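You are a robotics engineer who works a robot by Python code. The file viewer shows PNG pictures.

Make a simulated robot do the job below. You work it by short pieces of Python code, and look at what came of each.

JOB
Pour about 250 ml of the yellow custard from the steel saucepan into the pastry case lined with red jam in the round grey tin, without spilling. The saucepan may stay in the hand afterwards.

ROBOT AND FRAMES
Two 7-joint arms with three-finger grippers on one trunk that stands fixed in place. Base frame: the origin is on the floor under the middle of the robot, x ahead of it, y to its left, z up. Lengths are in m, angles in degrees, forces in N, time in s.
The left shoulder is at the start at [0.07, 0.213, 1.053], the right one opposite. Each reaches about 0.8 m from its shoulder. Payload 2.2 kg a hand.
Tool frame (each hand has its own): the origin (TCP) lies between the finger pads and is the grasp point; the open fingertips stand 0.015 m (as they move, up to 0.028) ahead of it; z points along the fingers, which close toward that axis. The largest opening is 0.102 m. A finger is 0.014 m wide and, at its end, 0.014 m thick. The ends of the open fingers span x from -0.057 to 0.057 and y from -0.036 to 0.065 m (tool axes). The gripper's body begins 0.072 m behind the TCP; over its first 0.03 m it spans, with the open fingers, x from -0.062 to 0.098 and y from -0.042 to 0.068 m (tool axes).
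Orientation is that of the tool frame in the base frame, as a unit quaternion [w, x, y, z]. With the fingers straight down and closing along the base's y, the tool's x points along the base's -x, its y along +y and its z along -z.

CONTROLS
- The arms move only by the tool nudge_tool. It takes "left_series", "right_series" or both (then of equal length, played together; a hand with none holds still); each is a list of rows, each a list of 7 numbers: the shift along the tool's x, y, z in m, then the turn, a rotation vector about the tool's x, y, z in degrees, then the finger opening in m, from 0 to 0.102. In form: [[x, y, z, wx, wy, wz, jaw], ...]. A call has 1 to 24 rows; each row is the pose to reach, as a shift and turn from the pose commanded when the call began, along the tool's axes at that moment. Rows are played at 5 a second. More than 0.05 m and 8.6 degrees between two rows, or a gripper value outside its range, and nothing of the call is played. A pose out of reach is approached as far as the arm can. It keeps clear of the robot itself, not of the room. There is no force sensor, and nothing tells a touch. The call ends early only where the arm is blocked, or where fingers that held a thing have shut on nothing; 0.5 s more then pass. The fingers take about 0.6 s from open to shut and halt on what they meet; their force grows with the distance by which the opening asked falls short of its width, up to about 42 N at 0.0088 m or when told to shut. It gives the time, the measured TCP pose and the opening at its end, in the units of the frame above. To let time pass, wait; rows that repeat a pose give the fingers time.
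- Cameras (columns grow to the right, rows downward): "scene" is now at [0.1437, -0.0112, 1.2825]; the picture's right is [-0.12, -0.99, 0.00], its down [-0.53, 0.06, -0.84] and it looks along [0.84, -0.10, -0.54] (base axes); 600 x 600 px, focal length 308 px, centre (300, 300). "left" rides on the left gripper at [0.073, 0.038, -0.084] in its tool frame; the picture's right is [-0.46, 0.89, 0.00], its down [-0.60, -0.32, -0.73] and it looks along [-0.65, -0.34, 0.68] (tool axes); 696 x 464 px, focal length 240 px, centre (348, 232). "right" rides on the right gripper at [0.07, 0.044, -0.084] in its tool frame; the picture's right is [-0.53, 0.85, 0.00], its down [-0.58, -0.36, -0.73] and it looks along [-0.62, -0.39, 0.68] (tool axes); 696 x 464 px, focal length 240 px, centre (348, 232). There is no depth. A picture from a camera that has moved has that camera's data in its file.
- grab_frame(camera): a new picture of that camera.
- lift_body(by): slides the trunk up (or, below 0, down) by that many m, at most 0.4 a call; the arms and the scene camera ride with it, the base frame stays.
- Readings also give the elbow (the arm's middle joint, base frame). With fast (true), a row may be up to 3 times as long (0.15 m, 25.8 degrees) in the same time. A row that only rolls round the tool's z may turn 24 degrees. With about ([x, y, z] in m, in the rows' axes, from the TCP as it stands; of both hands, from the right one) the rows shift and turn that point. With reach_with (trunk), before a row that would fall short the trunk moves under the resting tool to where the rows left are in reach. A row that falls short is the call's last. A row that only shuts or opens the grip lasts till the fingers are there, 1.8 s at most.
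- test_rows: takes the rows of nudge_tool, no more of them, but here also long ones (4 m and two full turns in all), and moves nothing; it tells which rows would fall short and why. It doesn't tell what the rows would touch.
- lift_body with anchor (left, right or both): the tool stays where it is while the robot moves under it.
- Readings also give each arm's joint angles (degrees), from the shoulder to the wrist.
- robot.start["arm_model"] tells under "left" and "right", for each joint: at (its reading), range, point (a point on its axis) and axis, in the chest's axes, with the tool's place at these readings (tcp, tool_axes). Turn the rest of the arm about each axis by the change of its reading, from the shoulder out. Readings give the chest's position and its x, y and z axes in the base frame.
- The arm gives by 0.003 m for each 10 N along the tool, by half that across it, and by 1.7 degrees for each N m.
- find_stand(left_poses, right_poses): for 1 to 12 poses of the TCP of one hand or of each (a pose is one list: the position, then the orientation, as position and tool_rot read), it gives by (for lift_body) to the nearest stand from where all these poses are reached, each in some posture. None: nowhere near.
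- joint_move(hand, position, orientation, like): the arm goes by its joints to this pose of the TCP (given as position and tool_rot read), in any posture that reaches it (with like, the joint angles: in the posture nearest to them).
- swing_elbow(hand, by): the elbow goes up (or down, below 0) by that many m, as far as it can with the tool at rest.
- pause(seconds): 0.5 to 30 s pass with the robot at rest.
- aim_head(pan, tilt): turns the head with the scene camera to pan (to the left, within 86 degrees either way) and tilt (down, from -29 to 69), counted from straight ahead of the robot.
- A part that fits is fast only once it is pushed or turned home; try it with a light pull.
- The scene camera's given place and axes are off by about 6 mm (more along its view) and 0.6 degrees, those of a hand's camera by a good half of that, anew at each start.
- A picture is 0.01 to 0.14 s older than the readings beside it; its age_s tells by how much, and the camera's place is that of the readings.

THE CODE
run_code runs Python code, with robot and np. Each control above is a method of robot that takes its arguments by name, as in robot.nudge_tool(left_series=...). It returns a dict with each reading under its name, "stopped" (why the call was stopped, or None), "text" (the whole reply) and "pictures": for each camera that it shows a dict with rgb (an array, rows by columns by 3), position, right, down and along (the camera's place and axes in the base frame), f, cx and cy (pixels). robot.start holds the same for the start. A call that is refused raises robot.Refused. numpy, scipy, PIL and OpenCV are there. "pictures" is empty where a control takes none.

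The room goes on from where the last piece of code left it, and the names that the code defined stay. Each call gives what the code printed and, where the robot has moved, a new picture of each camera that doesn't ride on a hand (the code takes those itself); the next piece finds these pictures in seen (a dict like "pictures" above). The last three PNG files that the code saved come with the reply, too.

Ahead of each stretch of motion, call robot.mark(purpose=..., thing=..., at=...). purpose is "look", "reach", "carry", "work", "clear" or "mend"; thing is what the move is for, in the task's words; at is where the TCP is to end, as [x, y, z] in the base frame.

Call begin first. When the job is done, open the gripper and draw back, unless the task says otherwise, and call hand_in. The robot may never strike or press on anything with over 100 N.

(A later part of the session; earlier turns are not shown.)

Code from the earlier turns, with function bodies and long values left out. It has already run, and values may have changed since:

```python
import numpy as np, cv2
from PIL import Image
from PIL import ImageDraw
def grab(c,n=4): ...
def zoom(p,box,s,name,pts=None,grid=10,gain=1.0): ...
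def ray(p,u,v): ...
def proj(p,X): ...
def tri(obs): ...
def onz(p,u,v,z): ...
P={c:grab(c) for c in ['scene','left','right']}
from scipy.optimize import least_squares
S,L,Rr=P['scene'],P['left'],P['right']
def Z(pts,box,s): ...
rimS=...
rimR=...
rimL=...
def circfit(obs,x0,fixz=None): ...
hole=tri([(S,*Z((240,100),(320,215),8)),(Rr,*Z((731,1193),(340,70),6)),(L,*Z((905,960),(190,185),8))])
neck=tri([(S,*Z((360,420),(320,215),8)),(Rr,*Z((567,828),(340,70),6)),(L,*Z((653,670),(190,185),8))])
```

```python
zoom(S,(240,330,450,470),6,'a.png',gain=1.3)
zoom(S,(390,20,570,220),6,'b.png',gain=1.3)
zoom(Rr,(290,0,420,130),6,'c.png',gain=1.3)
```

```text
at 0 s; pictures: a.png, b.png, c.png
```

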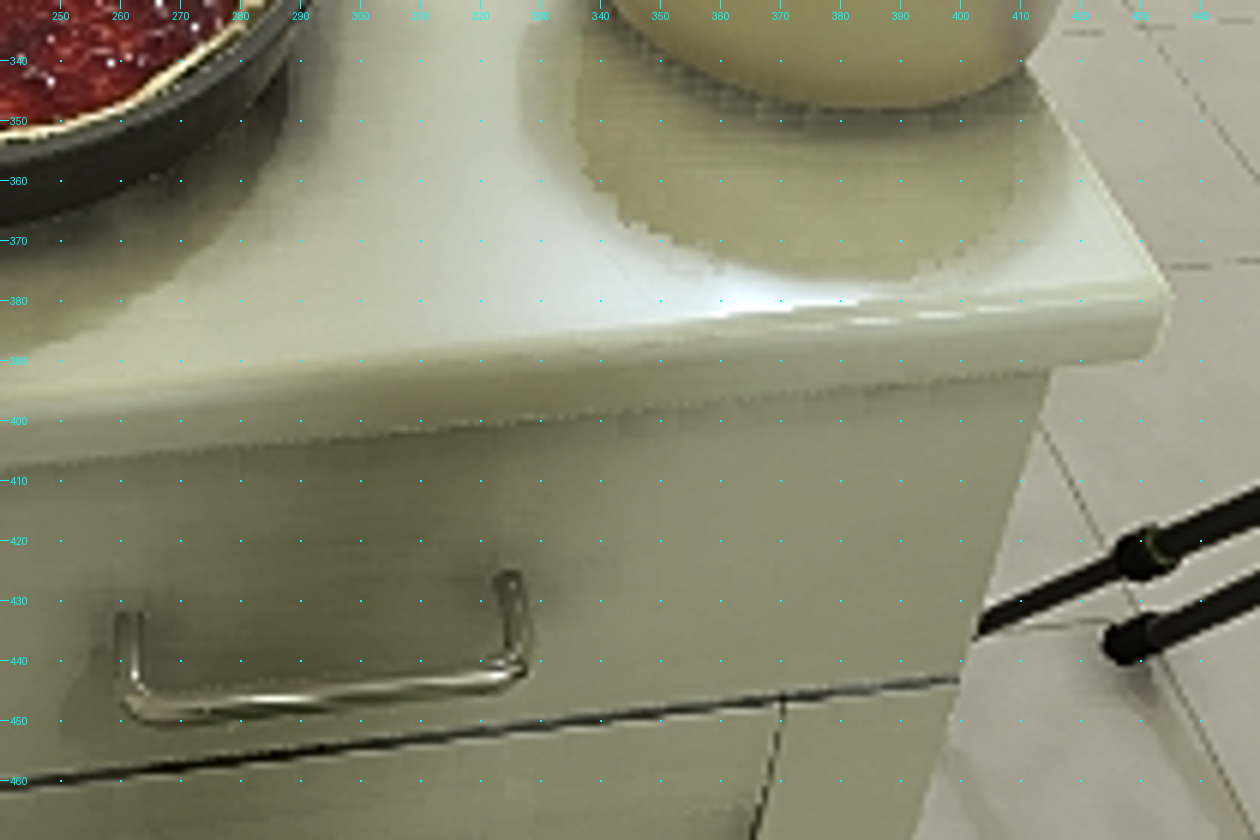

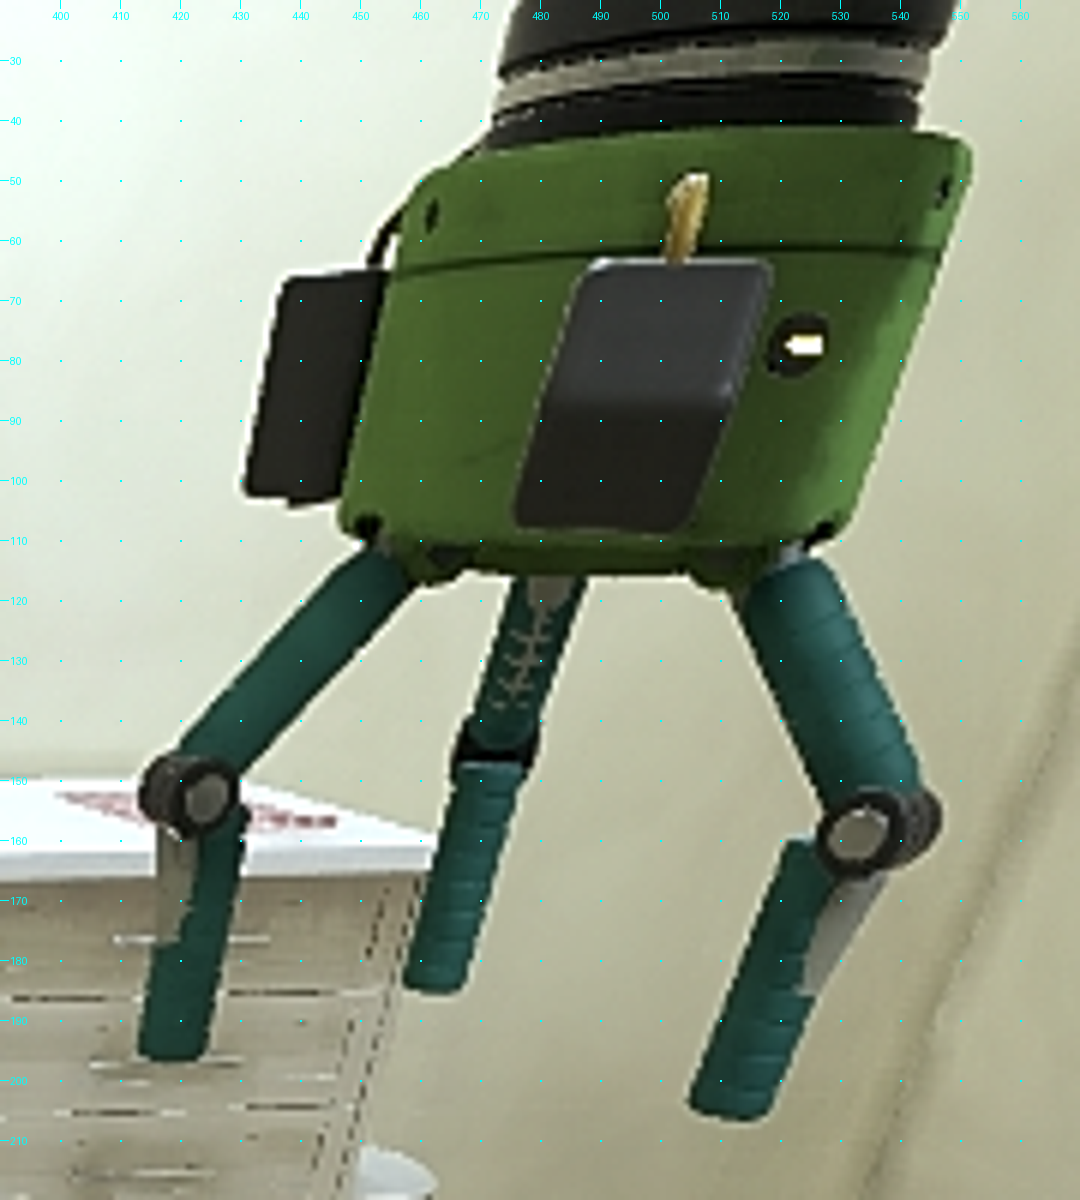

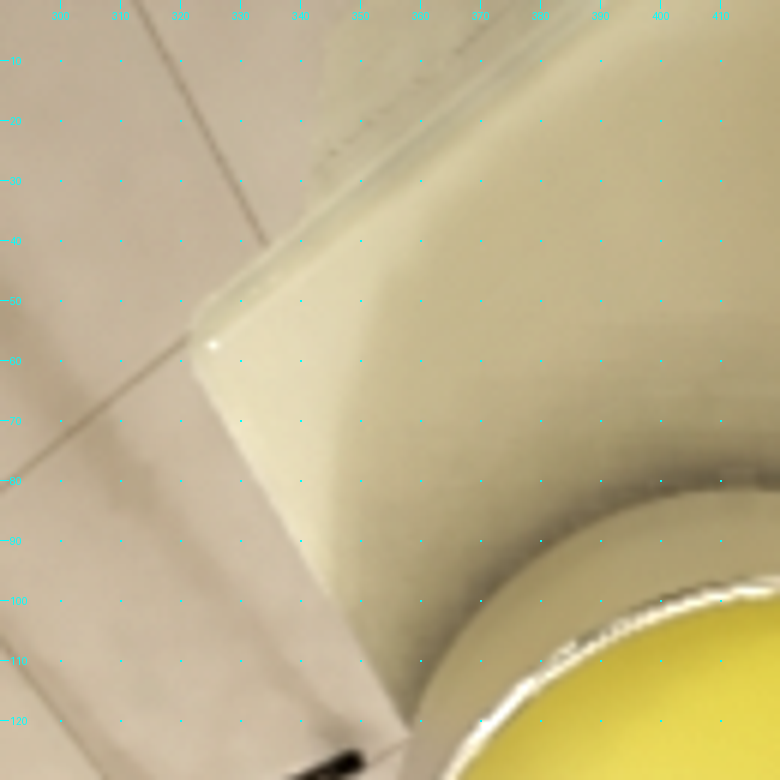

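```python
from scipy.spatial.transform import Rotation as Rot
def zz(pt,o,s): return np.array(pt,float)/s+o
pts={
'hole':{'S':zz((240,100),(320,215),8),'R':zz((731,1193),(340,70),6),'L':zz((905,960),(190,185),8)},
'neck':{'S':zz((360,420),(320,215),8),'R':zz((567,828),(340,70),6),'L':zz((653,670),(190,185),8)},
'riv1':{'S':zz((340,540),(320,215),8),'R':zz((565,685),(340,70),6)},
'riv2':{'S':zz((440,528),(320,215),8),'R':zz((467,728),(340,70),6),'L':zz((558,584),(190,185),8)},
'A':{'S':zz((955,225),(160,275),8),'R':zz((240,620),(515,0),6),'L':zz((320,748),(285,125),8)},
'B':{'S':zz((806,184),(160,275),8),'R':zz((411,658),(515,0),6),'L':zz((498,768),(285,125),8)},
'C':{'S':zz((660,127),(160,275),8),'R':zz((643,657),(515,0),6),'L':zz((648,790),(285,125),8)},
'D':{'S':zz((443,188),(160,275),8),'R':zz((981,430),(515,0),6),'L':zz((812,668),(285,125),8)},
'E':{'S':zz((237,272),(160,275),8),'L':zz((917,512),(285,125),8)},
'bottle':{'S':zz((471,161),(170,100),6),'R':zz((753,1294),(440,160),5)},
'bottle2':{'S':zz((481,285),(170,100),6),'R':zz((683,1157),(440,160),5)},
'pun1':{'S':zz((466,669),(170,100),6),'R':zz((760,631),(440,160),5),'L':zz((806,506),(290,230),6)},
'pun2':{'S':zz((287,676),(170,100),6),'R':zz((1020,576),(440,160),5),'L':zz((981,474),(290,230),6)},
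'pun3':{'S':zz((501,742),(170,100),6),'R':zz((729,524),(440,160),5),'L':zz((708,428),(290,230),6)},
'pun4':{'S':zz((694,735),(170,100),6),'L':zz((540,464),(290,230),6)},
'book':{'S':zz((115,848),(170,100),6),'L':zz((1007,236),(290,230),6)},
'cfar':{'S':zz((964,697),(170,100),6),'R':zz((133,731),(440,160),5)},
'cnear':{'S':zz((1167,287),(240,330),6),'R':zz((192,360),(290,0),6)},
'foot':{'S':zz((1122,642),(240,330),6),'R':zz((350,763),(290,0),6)},
}
circ={
'rim':({'S':rimS,'R':rimR,'L':rimL},[0.646,-0.231,0.96,0.082]),
'tin':({'S':Z([(55,420),(85,325),(160,235),(300,148),(450,92),(650,64),(800,78),(950,135),(1050,220),(1097,320),(1070,440),(980,525),(850,600),(700,655),(500,678),(330,665),(190,615),(90,525)],(160,275),8),
 'R':Z([(230,50),(160,200),(110,360),(90,520),(105,630),(160,720),(260,775),(390,791),(550,767),(750,698),(900,625),(1060,530)],(515,0),6),
 'L':Z([(50,470),(75,340),(160,225),(300,130),(420,95),(540,86),(700,112),(850,195),(960,310),(1006,450),(980,590),(900,710),(780,800),(650,850),(520,863),(380,840),(240,770),(130,670),(70,570)],(285,125),8)},[0.62,0.06,0.93,0.12]),
'crust':({'S':Z([(127,430),(165,320),(330,185),(500,137),(600,120),(780,122),(900,165),(1000,245),(1035,320),(1010,420),(850,570),(700,625),(450,642),(300,610),(180,540)],(160,275),8),
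 'R':Z([(250,125),(185,300),(157,480),(185,620),(270,693),(400,722),(700,652),(900,537)],(515,0),6),
 'L':Z([(102,470),(160,320),(300,195),(500,140),(700,175),(850,270),(935,400),(940,520),(880,650),(750,755),(500,820),(300,775),(150,635)],(285,125),8)},[0.62,0.06,0.925,0.10]),
}
cams={'S':S,'R':Rr,'L':L}
def adj(p,d):
    q=dict(p); M=np.c_[p['right'],p['down'],p['along']]
    U,_,Vt=np.linalg.svd(M);M=U@Vt
    M2=M@Rot.from_rotvec(d[3:6]).as_matrix()
    q['right'],q['down'],q['along']=M2.T; q['position']=p['position']+M@d[:3]; return q
def cres(p,pp,x,n=np.array([0,0,1.])):
    out=[]
    for a in pp:
        X=onz(p,a[0],a[1],x[2]); th=np.arctan2(X[1]-x[1],X[0]-x[0])
        q=proj(p,[[x[0]+x[3]*np.cos(t),x[1]+x[3]*np.sin(t),x[2]] for t in (th,th+1e-3)])
        t=q[1]-q[0];t/=np.linalg.norm(t); out.append(t[0]*(a-q[0])[1]-t[1]*(a-q[0])[0])
    return out
names=list(pts);cn=list(circ)
x0=np.r_[np.zeros(18),np.concatenate([tri([(cams[c],*uv) for c,uv in pts[n].items()])[0] for n in names]),np.concatenate([circ[n][1] for n in cn])]
sig=np.r_[[.004,.004,.006],[np.radians(.4)]*3,([.0022,.0022,.003]+[np.radians(.22)]*3)*2]
def res(x):
    C={c:adj(cams[c],x[6*i:6*i+6]) for i,c in enumerate('SRL')}
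    o=list(x[:18]/sig)
    for i,n in enumerate(names):
        for c,uv in pts[n].items(): o+=list((proj(C[c],x[18+3*i:21+3*i])[0]-uv)/0.4)
    b=18+3*len(names)
    o.append((x[18+3*names.index('foot')+2]-0.015)/0.015)
    for i,n in enumerate(cn):
        for c,pp in circ[n][0].items(): o+=list(np.array(cres(C[c],pp,x[b+4*i:b+4*i+4]))/(1.2 if n=='crust' else 0.5))
    return np.array(o)
r=least_squares(res,x0,x_scale=0.01,loss='soft_l1')
x=r.x;print(np.sqrt(np.mean(r.fun**2)));D={c:x[6*i:6*i+6] for i,c in enumerate('SRL')}
sd=np.sqrt(np.diag(np.linalg.inv(r.jac.T@r.jac)))
for c in D: print(c,D[c][:3],np.degrees(D[c][3:]))
for i,n in enumerate(names): print(n,x[18+3*i:21+3*i],sd[18+3*i:21+3*i])
b=18+3*len(names)
for i,n in enumerate(cn): print(n,x[b+4*i:b+4*i+4],sd[b+4*i:b+4*i+4])
C={c:adj(cams[c],D[c]) for c in D}
rim=x[b:b+4]
# custard edge
cusS=Z([(205,678),(260,645),(330,628),(420,621),(520,631),(600,656),(680,695),(750,755)],(320,215),8)
cusR=Z([(200,635),(270,672),(350,683),(450,665),(550,610),(630,540),(700,400),(700,320)],(340,70),6)
cusL=Z([(215,380),(290,450),(400,503),(500,520),(590,512),(650,490)],(190,185),8)
print('custard',circfit([(C['S'],cusS),(C['R'],cusR),(C['L'],cusL)],[0.646,-0.231,0.93,0.078]))
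cusS2=Z([(270,722),(370,708),(470,718),(570,738),(640,762),(685,790)],(320,215),8)
cusR2=Z([(130,500),(200,570),(320,603),(420,590),(520,535),(620,450),(690,350)],(340,70),6)
cusL2=Z([(290,400),(370,432),(460,440),(560,430)],(190,185),8)
print('custard inner',circfit([(C['S'],cusS2),(C['R'],cusR2),(C['L'],cusL2)],[0.646,-0.231,0.91,0.078]))
botS=Z([(160,900),(230,975),(330,1030),(450,1062),(560,1066),(660,1042),(725,1003)],(320,215),8)
botR=Z([(125,270),(190,175),(290,100),(420,68),(520,82),(600,128),(650,180)],(340,70),6)
botL=Z([(300,130),(400,117),(500,128),(600,168),(680,230),(715,300)],(190,185),8)
print('bottom',circfit([(C['S'],botS),(C['R'],botR),(C['L'],botL)],[0.646,-0.231,0.89,0.078]))
```

```text
4.352204095217437
S [-0.0028  0.0037  0.0006] [-0.6392  0.009  -0.1922]
R [-0.0022 -0.0005 -0.    ] [-0.1377 -0.066  -0.3927]
L [0.0011 0.0016 0.0005] [-0.0888 -0.0078 -0.0476]
hole [ 0.9226 -0.2357  0.9912] [0.0064 0.0038 0.0043]
neck [ 0.7649 -0.2349  0.952 ] [0.0046 0.0035 0.0045]
riv1 [ 0.7297 -0.2202  0.9327] [0.0046 0.0034 0.005 ]
riv2 [ 0.7274 -0.2489  0.9357] [0.0042 0.0036 0.0046]
A [ 0.7064 -0.0301  0.9052] [0.0039 0.0024 0.0047]
B [0.746  0.0104 0.8963] [0.0043 0.0024 0.0048]
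C [0.7673 0.0521 0.906 ] [0.0045 0.0025 0.0048]
D [0.7523 0.1133 0.8978] [0.0044 0.0026 0.0049]
E [0.7052 0.1607 0.9056] [0.0044 0.0028 0.0051]
bottle [2.8524 0.0668 1.1076] [0.073  0.0091 0.008 ]
bottle2 [2.8001 0.0648 0.9707] [0.0731 0.009  0.011 ]
pun1 [1.3206 0.0521 0.9232] [0.012  0.0035 0.0056]
pun2 [1.3217 0.163  0.9234] [0.0121 0.0039 0.0057]
pun3 [1.1833 0.0286 0.9229] [0.0098 0.0032 0.0053]
pun4 [ 1.188  -0.0818  0.9206] [0.0117 0.0038 0.006 ]
book [1.0614 0.2221 0.9176] [0.0105 0.0038 0.0063]
cfar [ 1.397  -0.2879  0.8678] [0.023  0.0061 0.0098]
cnear [ 0.4918 -0.2891  0.8701] [0.0025 0.0038 0.005 ]
foot [ 0.7652 -0.5564  0.2309] [0.0081 0.0082 0.0159]
rim [ 0.6501 -0.2345  0.9521  0.0837] [0.0033 0.0033 0.0042 0.0009]
tin [0.6605 0.0645 0.9131 0.1271] [0.0034 0.0023 0.0045 0.0013]
crust [0.66   0.0638 0.908  0.1117] [0.0036 0.0024 0.0047 0.0012]
custard (array([ 0.6502, -0.2348,  0.9042,  0.0791]), np.float64(0.28114217728901986))
custard inner (array([ 0.6256, -0.2267,  0.8872,  0.0849]), np.float64(0.7966510825017405))
bottom (array([ 0.6511, -0.2348,  0.8757,  0.0816]), np.float64(0.2842483224550458))
at 0 s; pictures: none, as the robot has not moved
```

```python
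pts.pop('foot')
circ['cus']=({'S':cusS,'R':cusR,'L':cusL},[0.65,-0.234,0.904,0.079])
circ['bot']=({'S':botS,'R':botR,'L':botL},[0.65,-0.234,0.876,0.081])
names=list(pts);cn=list(circ)
x0=np.r_[np.zeros(18),np.concatenate([tri([(cams[c],*uv) for c,uv in pts[n].items()])[0] for n in names]),np.concatenate([circ[n][1] for n in cn])]
def res(x):
    C={c:adj(cams[c],x[6*i:6*i+6]) for i,c in enumerate('SRL')}
    o=list(x[:18]/sig)
    for i,n in enumerate(names):
        for c,uv in pts[n].items(): o+=list((proj(C[c],x[18+3*i:21+3*i])[0]-uv)/0.4)
    b=18+3*len(names)
    for i,n in enumerate(cn):
        for c,pp in circ[n][0].items(): o+=list(np.array(cres(C[c],pp,x[b+4*i:b+4*i+4]))/(1.2 if n=='crust' else 0.5))
    return np.array(o)
r=least_squares(res,x0,x_scale=0.01,loss='soft_l1')
x=r.x;print(np.sqrt(np.mean(r.fun**2)),np.abs(r.fun).max());D={c:x[6*i:6*i+6] for i,c in enumerate('SRL')}
sd=np.sqrt(np.diag(np.linalg.inv(r.jac.T@r.jac)))
for c in D: print(c,D[c][:3],np.degrees(D[c][3:]))
for i,n in enumerate(names): print(n,x[18+3*i:21+3*i],sd[18+3*i:21+3*i])
b=18+3*len(names)
G={}
for i,n in enumerate(cn): G[n]=x[b+4*i:b+4*i+4];print(n,x[b+4*i:b+4*i+4],sd[b+4*i:b+4*i+4])
C={c:adj(cams[c],D[c]) for c in D}
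yh=G['rim'][1]
def ony(p,u,v,y):
    o,d=ray(p,u,v);return o+d*(y-o[1])/d[1]
print('handle centreline from left view')
for a in [(653,670),(680,725),(715,775),(760,828),(810,875),(860,920),(905,960)]:
    print(ony(C['L'],*zz(a,(190,185),8),yh-0.0005))
for a,b_ in [((505,475),(560,383)),((645,298),(565,612)),((440,338),(735,517)),((370,415),(735,408))]:
    print('jam',tri([(C['S'],*zz(a,(160,275),8)),(C['L'],*zz(b_,(285,125),8))]))
print('jam',tri([(C['S'],*zz((440,338),(160,275),8)),(C['R'],*zz((965,185),(515,0),6)),(C['L'],*zz((735,517),(285,125),8))]))
zoom(S,(335,220,385,285),16,'a.png',gain=1.3,grid=5)
zoom(Rr,(410,185,480,280),12,'b.png',gain=1.1,grid=5)
zoom(L,(255,250,315,315),16,'c.png',gain=1.2,grid=5)
```

```text
0.6935220087087138 3.237700818938995
S [-0.0045  0.0022  0.0017] [-0.6155  0.0983 -0.2305]
R [-0.0015 -0.0009 -0.0008] [-0.0477  0.0798 -0.3546]
L [0.0003 0.0024 0.0007] [-0.0856 -0.1056 -0.0345]
hole [ 0.9158 -0.2329  0.9954] [0.0062 0.0035 0.0042]
neck [ 0.7604 -0.2323  0.9565] [0.0044 0.0033 0.0043]
riv1 [ 0.7256 -0.2177  0.9374] [0.0045 0.0031 0.0048]
riv2 [ 0.7232 -0.2461  0.9404] [0.0041 0.0033 0.0044]
A [ 0.703  -0.0296  0.9097] [0.0038 0.0023 0.0045]
B [0.7421 0.0106 0.901 ] [0.0041 0.0023 0.0046]
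C [0.7632 0.0518 0.9107] [0.0043 0.0024 0.0046]
D [0.7483 0.1124 0.9027] [0.0043 0.0025 0.0046]
E [0.702  0.1594 0.9099] [0.0042 0.0027 0.0048]
bottle [2.7827 0.0635 1.1131] [0.0687 0.009  0.0076]
bottle2 [2.7266 0.0612 0.9807] [0.0685 0.0088 0.0103]
pun1 [1.3074 0.0514 0.929 ] [0.0115 0.0035 0.0054]
pun2 [1.3083 0.1608 0.9293] [0.0116 0.004  0.0055]
pun3 [1.1728 0.0283 0.9283] [0.0094 0.0031 0.0051]
pun4 [ 1.1785 -0.0811  0.9255] [0.0113 0.0036 0.0058]
book [1.054  0.2197 0.9221] [0.0103 0.0038 0.0061]
cfar [ 1.3742 -0.2827  0.8773] [0.0218 0.0057 0.0093]
cnear [ 0.491  -0.2863  0.8744] [0.0025 0.0035 0.0047]
rim [ 0.6473 -0.2321  0.9562  0.0828] [0.0033 0.0031 0.004  0.0008]
tin [0.6577 0.0641 0.9174 0.1259] [0.0033 0.0022 0.0043 0.0012]
crust [0.6572 0.0634 0.9123 0.1106] [0.0035 0.0023 0.0045 0.0011]
cus [ 0.6471 -0.2322  0.9093  0.0781] [0.0035 0.0032 0.0047 0.0011]
bot [ 0.6482 -0.2322  0.8803  0.0805] [0.0035 0.0032 0.0046 0.0012]
handle centreline from left view
[ 0.7607 -0.2326  0.9568]
[ 0.7784 -0.2326  0.9687]
[ 0.7994 -0.2326  0.9771]
[ 0.8261 -0.2326  0.9843]
[ 0.8559 -0.2326  0.9883]
[ 0.8869 -0.2326  0.9919]
[ 0.9162 -0.2326  0.9951]
jam (array([0.6333, 0.0867, 0.8903]), [array([-0.,  0.]), array([-0.,  0.])])
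jam (array([0.7011, 0.0547, 0.8942]), [array([ 0.1, -0.1]), array([ 0. , -0.1])])
jam (array([0.6981, 0.1101, 0.887 ]), [array([-0.1,  0.1]), array([-0. ,  0.1])])
jam (array([0.664 , 0.1241, 0.8881]), [array([-0.2,  0.2]), array([-0.1,  0.3])])
jam (array([0.6995, 0.11  , 0.8858]), [array([0.1, 0.1]), array([ 0.2, -0.4]), array([0.1, 0.2])])
at 0 s; pictures: a.png, b.png, c.png
```

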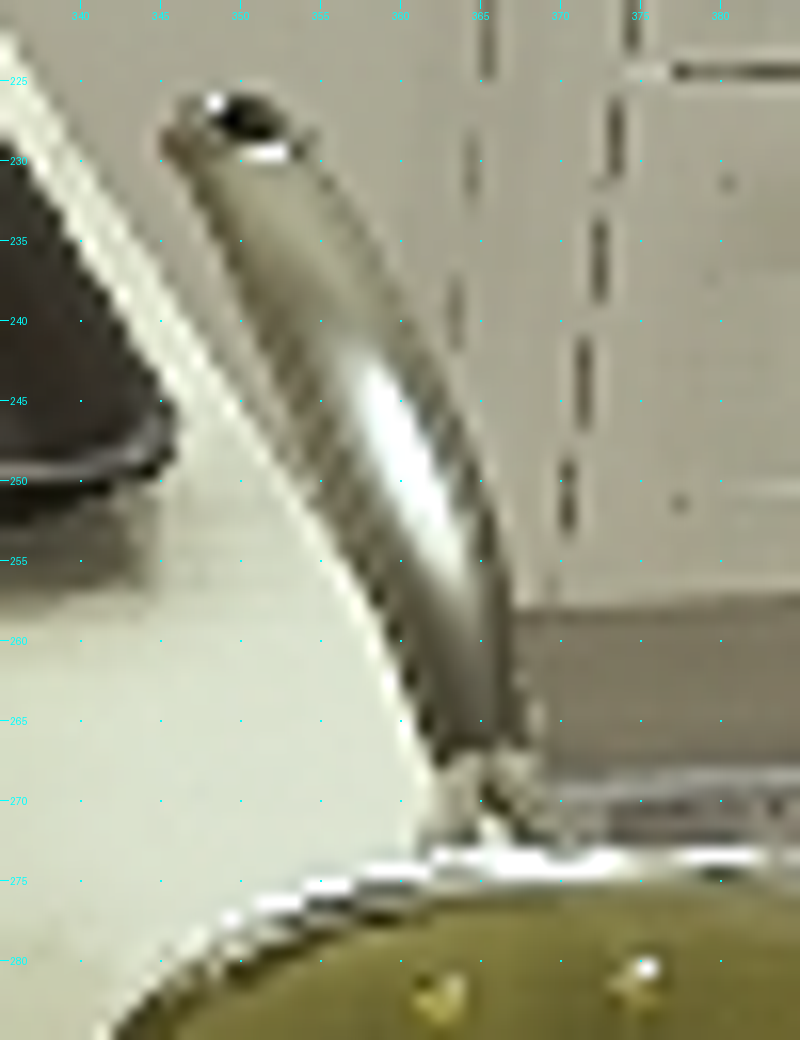

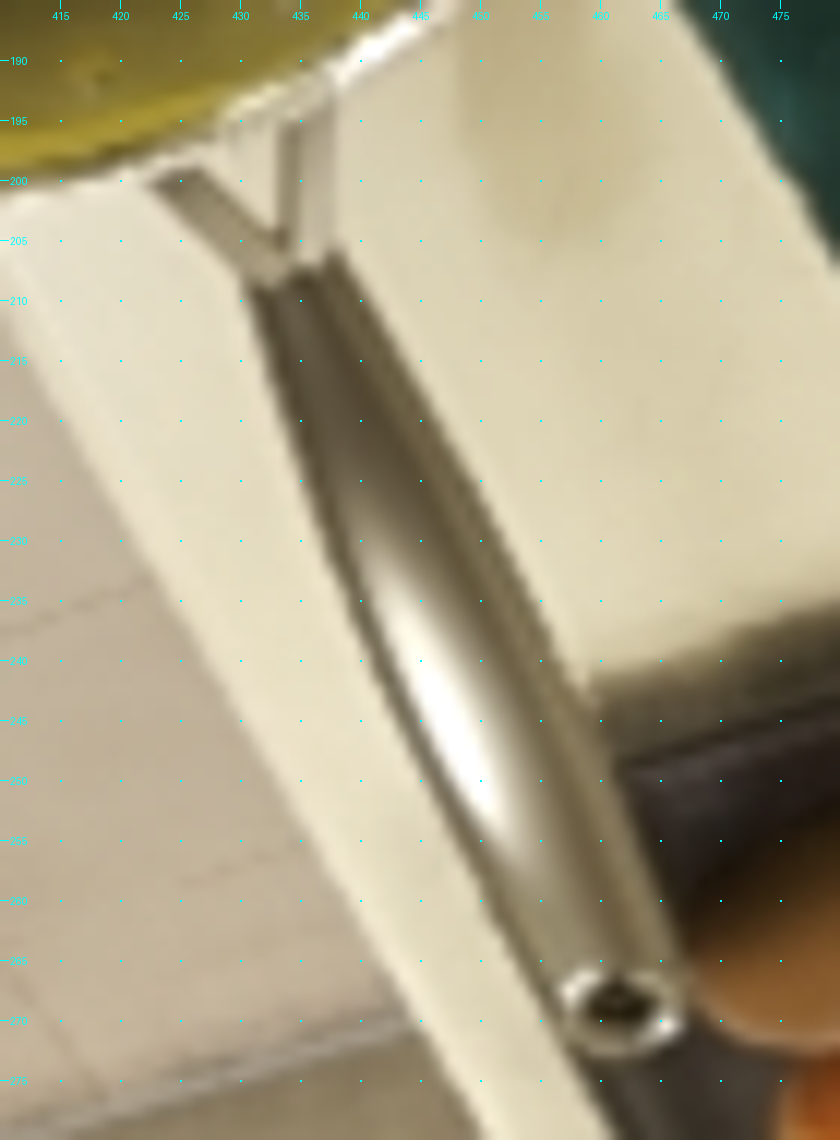

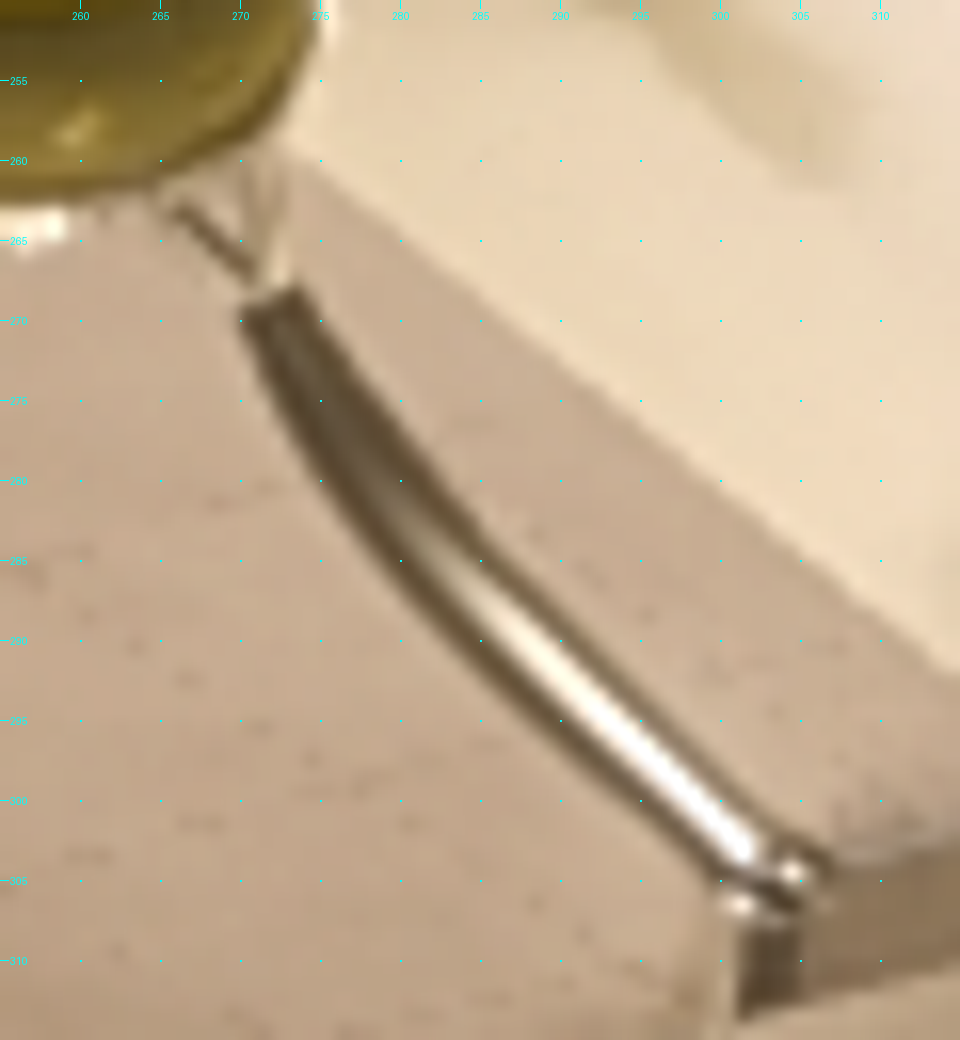

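```python
def q2R(q): return Rot.from_quat([q[1],q[2],q[3],q[0]]).as_matrix()
def R2q(R):
    q=Rot.from_matrix(R).as_quat(); return [q[3],q[0],q[1],q[2]]
def rv(axis,deg): 
    a=np.array(axis,float); return Rot.from_rotvec(a/np.linalg.norm(a)*np.radians(deg)).as_matrix()
cmd_p=np.array(robot.start['right_position'],float); cmd_R=q2R(robot.start['right_tool_rot'])
for nm,(fx,fy),tip,top in [('+y',(0,.058),(172,1060),(232,805)),('+x',(.05,-.029),(728,1115),(803,840)),('-x',(-.05,-.029),(433,990),(492,765))]:
    F=cmd_p+cmd_R@[fx,fy,0]
    for a in (tip,top):
        o,d=ray(C['S'],*zz(a,(390,20),6)); t=((F-o)[:2]@d[:2])/(d[:2]@d[:2]); print(nm,cmd_R.T@(o+t*d-cmd_p))
def rows_of(poses):
    out=[]
    for p,R,j in poses:
        out.append([float(v) for v in np.r_[cmd_R.T@(p-cmd_p),np.degrees(Rot.from_matrix(cmd_R.T@R).as_rotvec()),j]])
    return out
Rdown=np.diag([-1.,1,-1])
# handle from above?
for lean in (0,30,45):
    print('handle lean',lean,robot.find_stand(right_poses=[[0.80,-0.232,0.977]+R2q(rv([0,1,0],-lean)@Rdown)])['text'])
pc=G['rim'][:3].copy()
Rg=rv([0,1,0],-20)@Rdown
pg=pc+[0,-0.084,-0.010]
def pour_pose(lip,th,yaw):
    Rp=rv([0,0,1],yaw)@rv([1,0,0],-th)
    lip0=pc+[0,0.083,0]
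    return np.array(lip)+Rp@(pg-lip0),Rp@Rg
seq=[(pg-0.07*Rg[:,2],Rg,0.06),(pg,Rg,0.06),(pg+[0,0,0.06],Rg,0.06)]
for lip,th,yaw in [((0.635,-0.02,1.016),10,20),((0.645,0.025,1.005),30,25),((0.645,0.025,0.99),45,25),((0.645,0.025,0.98),58,25)]:
    seq.append((*pour_pose(lip,th,yaw),0.06))
for p,R,j in seq: 
    w=p-0.2135*R[:,2]; print(p,w,np.linalg.norm(w-[0.07,-0.213,1.053]))
print(robot.test_rows(right_series=rows_of(seq))['text'])
# mirror check of custard level
print(circfit([(C['S'],cusS2),(C['R'],cusR2),(C['L'],cusL2)],[0.647,-0.232,0.862,0.08]))
```

```text
+y [0.     0.0579 0.012 ]
+y [ 0.0006  0.0569 -0.0358]
+x [ 0.0496 -0.0286  0.0115]
+x [ 0.047  -0.0254 -0.0357]
-x [-0.0503 -0.0286  0.011 ]
-x [-0.0507 -0.0279 -0.0361]
handle lean 0 by: None
handle lean 30 by: None
handle lean 45 by: None
[ 0.6234 -0.3161  1.012 ] [ 0.5503 -0.3161  1.2126] 0.5165449168152136
[ 0.6473 -0.3161  0.9462] [ 0.5743 -0.3161  1.1468] 0.5231872443223184
[ 0.6473 -0.3161  1.0062] [ 0.5743 -0.3161  1.2068] 0.5371974784616879
[ 0.6918 -0.1762  1.0352] [ 0.6113 -0.1684  1.2327] 0.5721076224565292
[ 0.7082 -0.1106  1.0798] [ 0.5997 -0.0506  1.2536] 0.5892065446392589
[ 0.6979 -0.0884  1.101 ] [0.5718 0.0093 1.2429] 0.5807113398253079
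[ 0.686  -0.0629  1.1163] [0.5479 0.0604 1.2226] 0.576142299920751
right hand would fall short: row 4, 5, 6, 7 (row 4: joint 7 at its end (1 is at the shoulder); short by 0.043 m and 6.0 degrees; another posture of the arm reaches the last pose; with reach_with the robot looks for a place from which the rows are in reach)
(array([ 0.6227, -0.2241,  0.8924,  0.0839]), np.float64(0.8012086281804931))
at 0 s; pictures: scene
```

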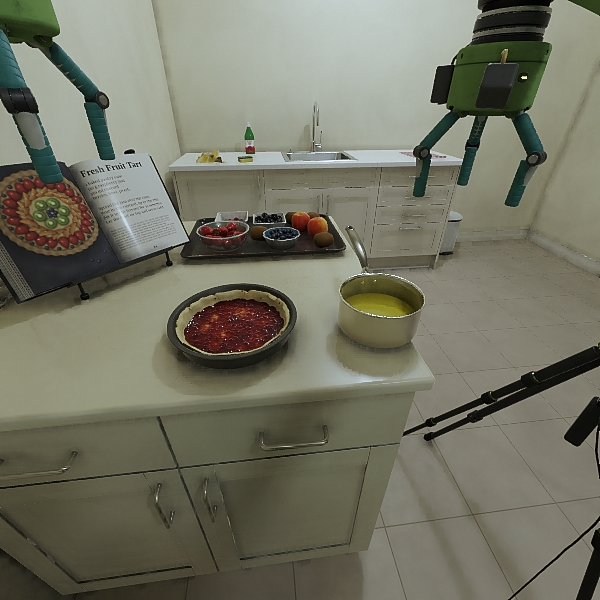

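```python
for z in (0.909,0.90,0.89):
    print(z,circfit([(C['S'],cusS2),(C['R'],cusR2),(C['L'],cusL2)],[0.62,-0.232,z,0.08],fixz=z))
for c,pp in (('S',cusS2),('R',cusR2),('L',cusL2),('S',cusS),('R',cusR),('L',cusL)):
    r_=least_squares(lambda z:cres(C[c],pp,[pc[0],pc[1],z[0],0.079]),[0.88]);print(c,r_.x,np.sqrt(np.mean(r_.fun**2)))
Rg=rv([0,1,0],-20)@Rdown@rv([0,0,1],120)
for lift in (0,0.05,0.08):
    seq=[(pg-0.07*Rg[:,2],Rg,0.06),(pg,Rg,0.06),(pg+[0,0,0.02],Rg,0.06)]
    for lip,th,yaw in [((0.635,-0.02,1.03),10,20),((0.645,0.025,1.01),28,25),((0.645,0.025,0.995),45,25),((0.645,0.025,0.985),62,25)]:
        p,R=pour_pose(lip,th,yaw);seq.append((p-[0,0,lift],R,0.06))
    r_=robot.test_rows(right_series=rows_of(seq));print(lift,r_)
def vol(th,R=0.079,H=0.078,fil=0.006):
    xs=np.linspace(-R,R,401);zs=(np.arange(400)+.5)/400*H
    rr=np.where(zs<fil,R-fil+np.sqrt(np.maximum(fil**2-(fil-zs)**2,0)),R)
    x0=R-(H-zs)/np.tan(np.radians(th));c=np.clip(x0/rr,-1,1)
    return np.sum(rr**2*(np.arccos(c)-c*np.sqrt(1-c*c)))*H/400*1e6
print([(t,round(vol(t))) for t in range(26,66,3)], np.pi*0.079**2*0.031*1e6)
```

```text
0.909 (array([ 0.6104, -0.2205,  0.8036,  0.0811]), np.float64(2.221521453191219))
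0.9 (array([ 0.6171, -0.2224,  0.8913,  0.0825]), np.float64(1.2300984626611315))
0.89 (array([ 0.6245, -0.2247,  0.8563,  0.0843]), np.float64(0.8530815365746603))
S [0.8797] 0.6293039612764944
R [0.8694] 2.4300150725209417
L [0.8807] 2.56600989354923
S [0.9085] 0.1529601054698985
R [0.9072] 0.4064804341257421
L [0.9088] 0.1397593568830274
0 {'stopped': None, 'text': 'right hand would fall short: row 5, 6 (row 5: the arm is stretched; short by 0.032 m and 9.0 degrees; another posture of the arm reaches the last pose; with reach_with the robot looks for a place from which the rows are in reach)', 'right hand would fall short': 'row 5, 6 (row 5: the arm is stretched; short by 0.032 m and 9.0 degrees; another posture of the arm reaches the last pose; with reach_with the robot looks for a place from which the rows are in reach)', 'pictures': {}}
0.05 {'stopped': None, 'text': 'every row is in reach', 'every row is in reach': '', 'pictures': {}}
0.08 {'stopped': None, 'text': 'every row is in reach', 'every row is in reach': '', 'pictures': {}}
[(26, 770), (29, 672), (32, 584), (35, 507), (38, 441), (41, 383), (44, 333), (47, 288), (50, 249), (53, 214), (56, 183), (59, 155), (62, 130), (65, 108)] 607.8070722826709
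at 0 s; pictures: scene
```

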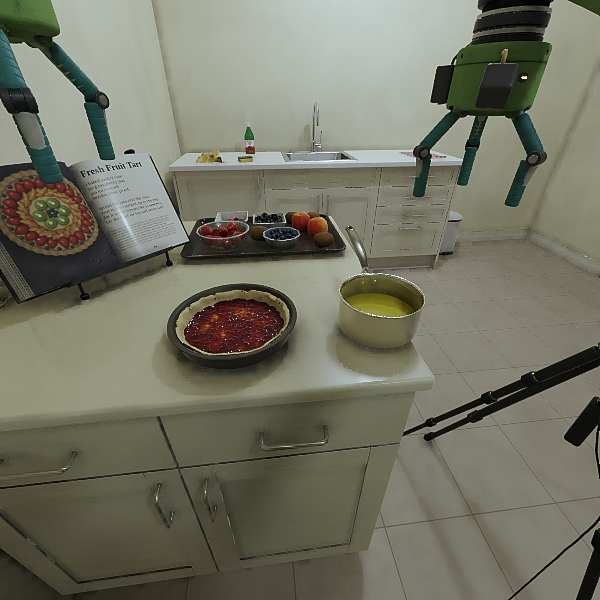

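```python
def ease(n,ramp=0.3):
    t=(np.arange(n)+.5)/n; v=np.sin(np.pi/2*np.minimum(1,np.minimum(t,1-t)/ramp))**1.5
    return np.cumsum(v)/v.sum()
def slerp(R0,R1,s): return R0@Rot.from_rotvec(s*Rot.from_matrix(R0.T@R1).as_rotvec()).as_matrix()
last=None
def play(poses,**k):
    global cmd_p,cmd_R,last
    r=robot.nudge_tool(right_series=rows_of(poses),**k); last=r
    cmd_p,cmd_R=np.array(poses[-1][0]),poses[-1][1]
    print(r['text'])
    print('err',np.array(r['right_position'])-cmd_p,np.degrees(Rot.from_matrix(q2R(r['right_tool_rot'])@cmd_R.T).as_rotvec()))
    return r
Rg=rv([1,0,0],3)@rv([0,1,0],-20)@Rdown@rv([0,0,1],120)
pre=pg-0.072*Rg[:,2]
p0,R0=cmd_p.copy(),cmd_R.copy(); pm=pre-0.07*Rg[:,2]
poses=[((1-s)**2*p0+2*s*(1-s)*pm+s*s*pre,slerp(R0,Rg,s),0.0996+(0.056-0.0996)*s) for s in ease(19,0.22)]
print(robot.test_rows(right_series=rows_of(poses))['text'])
robot.mark(purpose='reach',thing='steel saucepan',at=[float(v) for v in pg])
play(poses)
R1=grab('right');S1=grab('scene');L1=grab('left'); st1=last
zoom(R1,(0,0,696,464),2,'a.png',grid=50,gain=1.15)
zoom(S1,(310,150,510,360),5,'b.png',gain=1.3)
```

```text
every row is in reach
t: 4.3
left_position: [0.4458, 0.1731, 1.2414]
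left_tool_rot: [0.0, 0.0, 1.0, -0.001]
left_gripper_width: 0.0997
left_joint angles: [154.6, 11.5, -138.8, 49.1, 152.5, -115.1, 23.3]
left_elbow: [0.2189, 0.2576, 1.3142]
right_position: [0.6224, -0.3217, 1.0134]
right_tool_rot: [0.067, 0.855, 0.487, 0.162]
right_gripper_width: 0.0546
right_joint angles: [125.4, 40.6, -122.9, 65.1, -66.8, 74.2, -41.2]
right_elbow: [0.2799, -0.3888, 1.1818]
right joints allow a turn about the tool's z of: [220.0, -130.0]
trunk travel left (down, up): [-0.59, 0.35]
chest position: [0.001, 0.0004, 1.0524]
chest axes: [[1.0, 0.0, -0.0001], [0.0, 1.0, -0.0001], [0.0001, 0.0001, 1.0]]
head pan, tilt: [-6.8, 32.4]
err [-0.0003 -0.0021 -0.0003] [-0.2911 -0.0287 -0.1921]
at 4 s; pictures: scene, a.png, b.png
```

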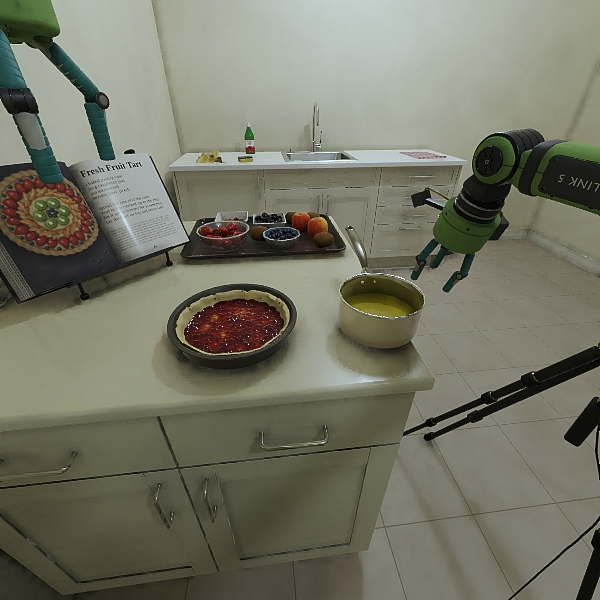

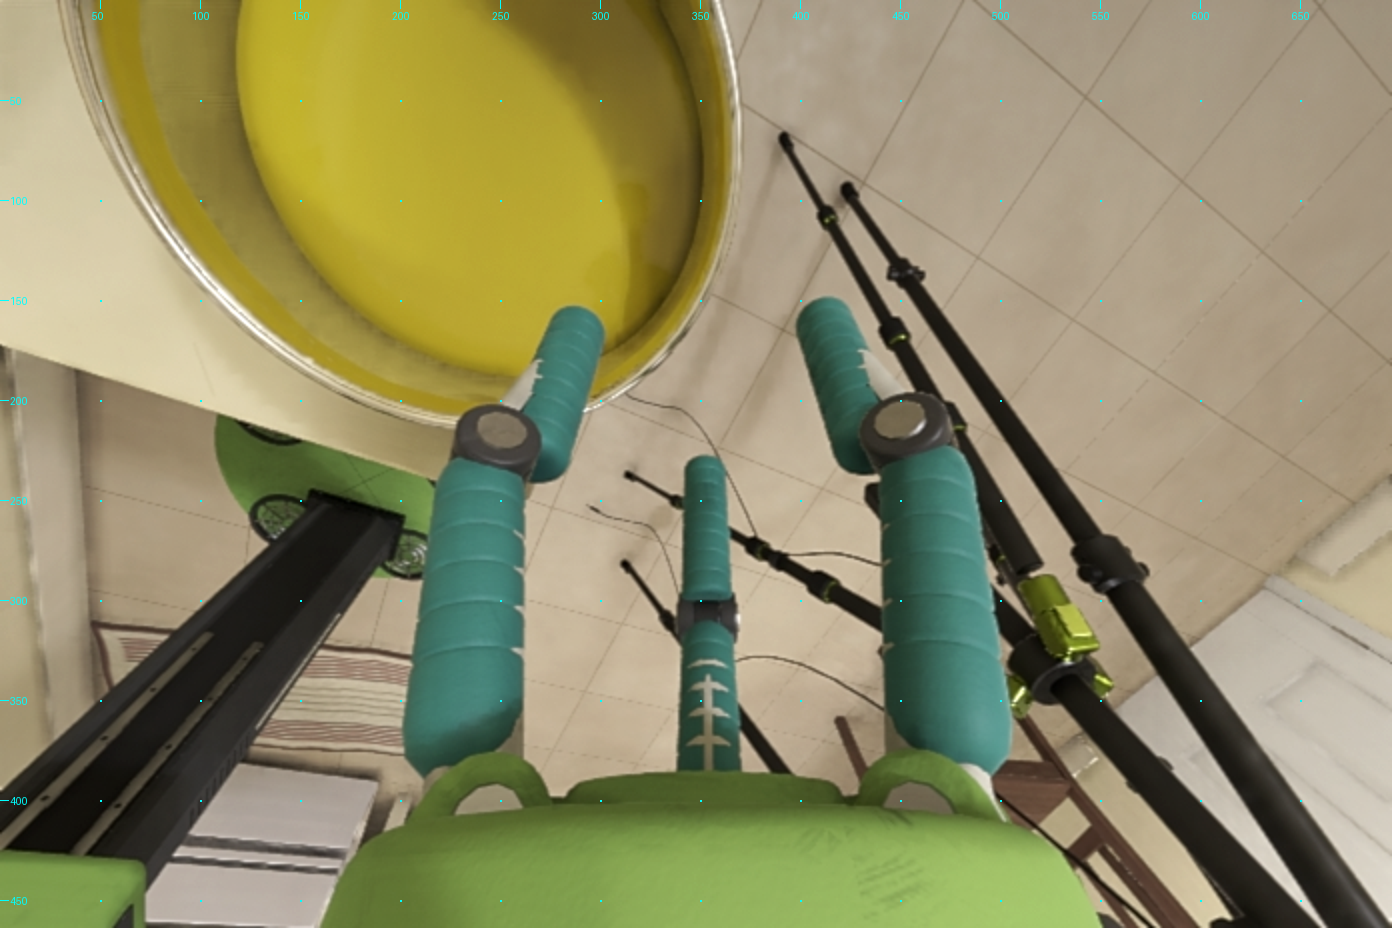

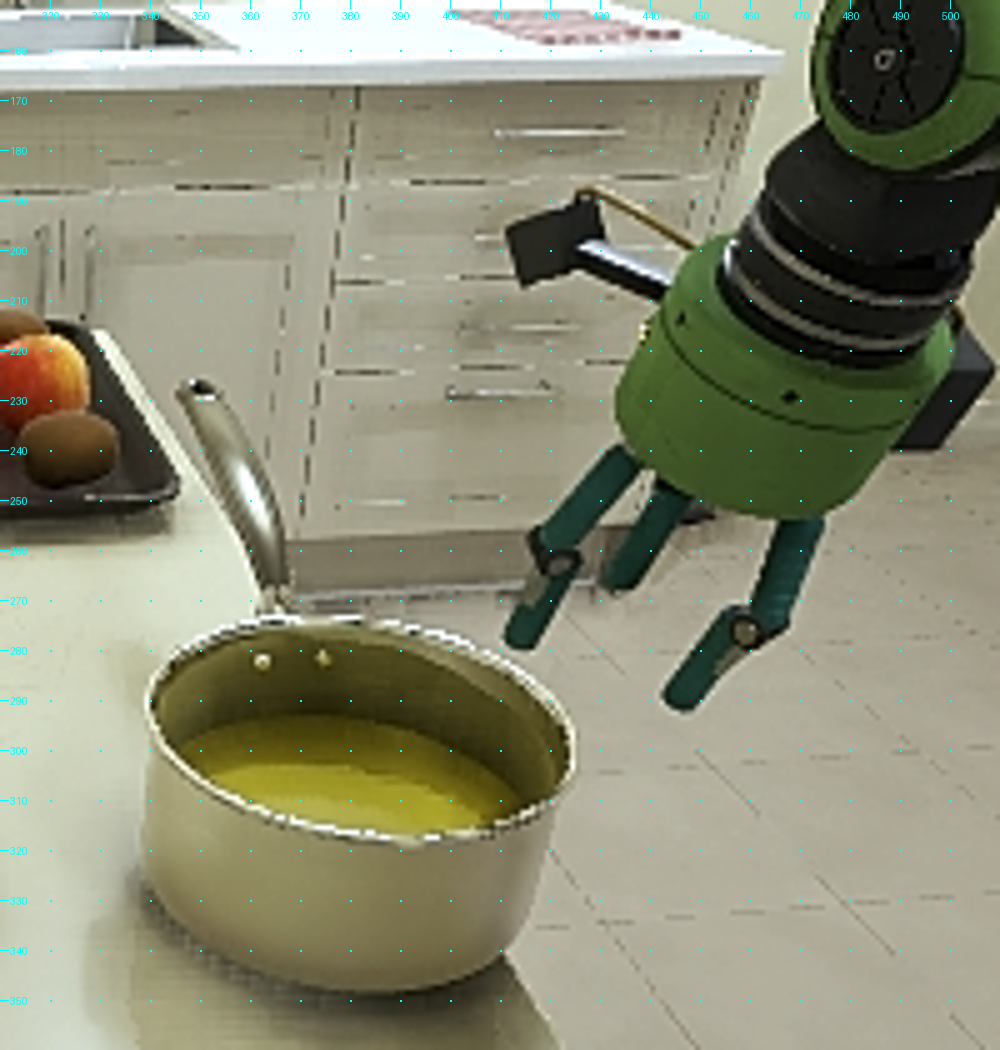

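```python
def cpts(c,r,z,n=120): 
    t=np.linspace(0,2*np.pi,n,endpoint=False);return np.c_[c[0]+r*np.cos(t),c[1]+r*np.sin(t),np.full(n,z)]
print({k:v for k,v in R1.items() if k!='rgb'})
print(robot.grab_frame(camera='right')['text'])
A1=adj(R1,D['R'])
zoom(R1,(20,0,200,220),6,'a.png',grid=20,gain=1.15,pts=np.r_[proj(A1,cpts(pc,0.0828,0.9562,60)),proj(A1,cpts(pc,0.079,0.9085,60))])
zoom(R1,(200,0,380,220),6,'b.png',grid=20,gain=1.15,pts=np.r_[proj(A1,cpts(pc,0.0828,0.9562,60)),proj(A1,cpts(pc,0.079,0.9085,60))])
zoom(L1,(100,170,330,350),5,'c.png',gain=1.2)
```

```text
{'position': array([ 0.6634, -0.2879,  1.1185]), 'right': array([ 0.4338, -0.8933,  0.1173]), 'down': array([-0.8189, -0.3365,  0.465 ]), 'along': array([-0.3759, -0.2978, -0.8775]), 'f': 239.5, 'cx': 348.0, 'cy': 232.0, 'age_s': 0.033}
taken
at 4 s; pictures: a.png, b.png, c.png
```

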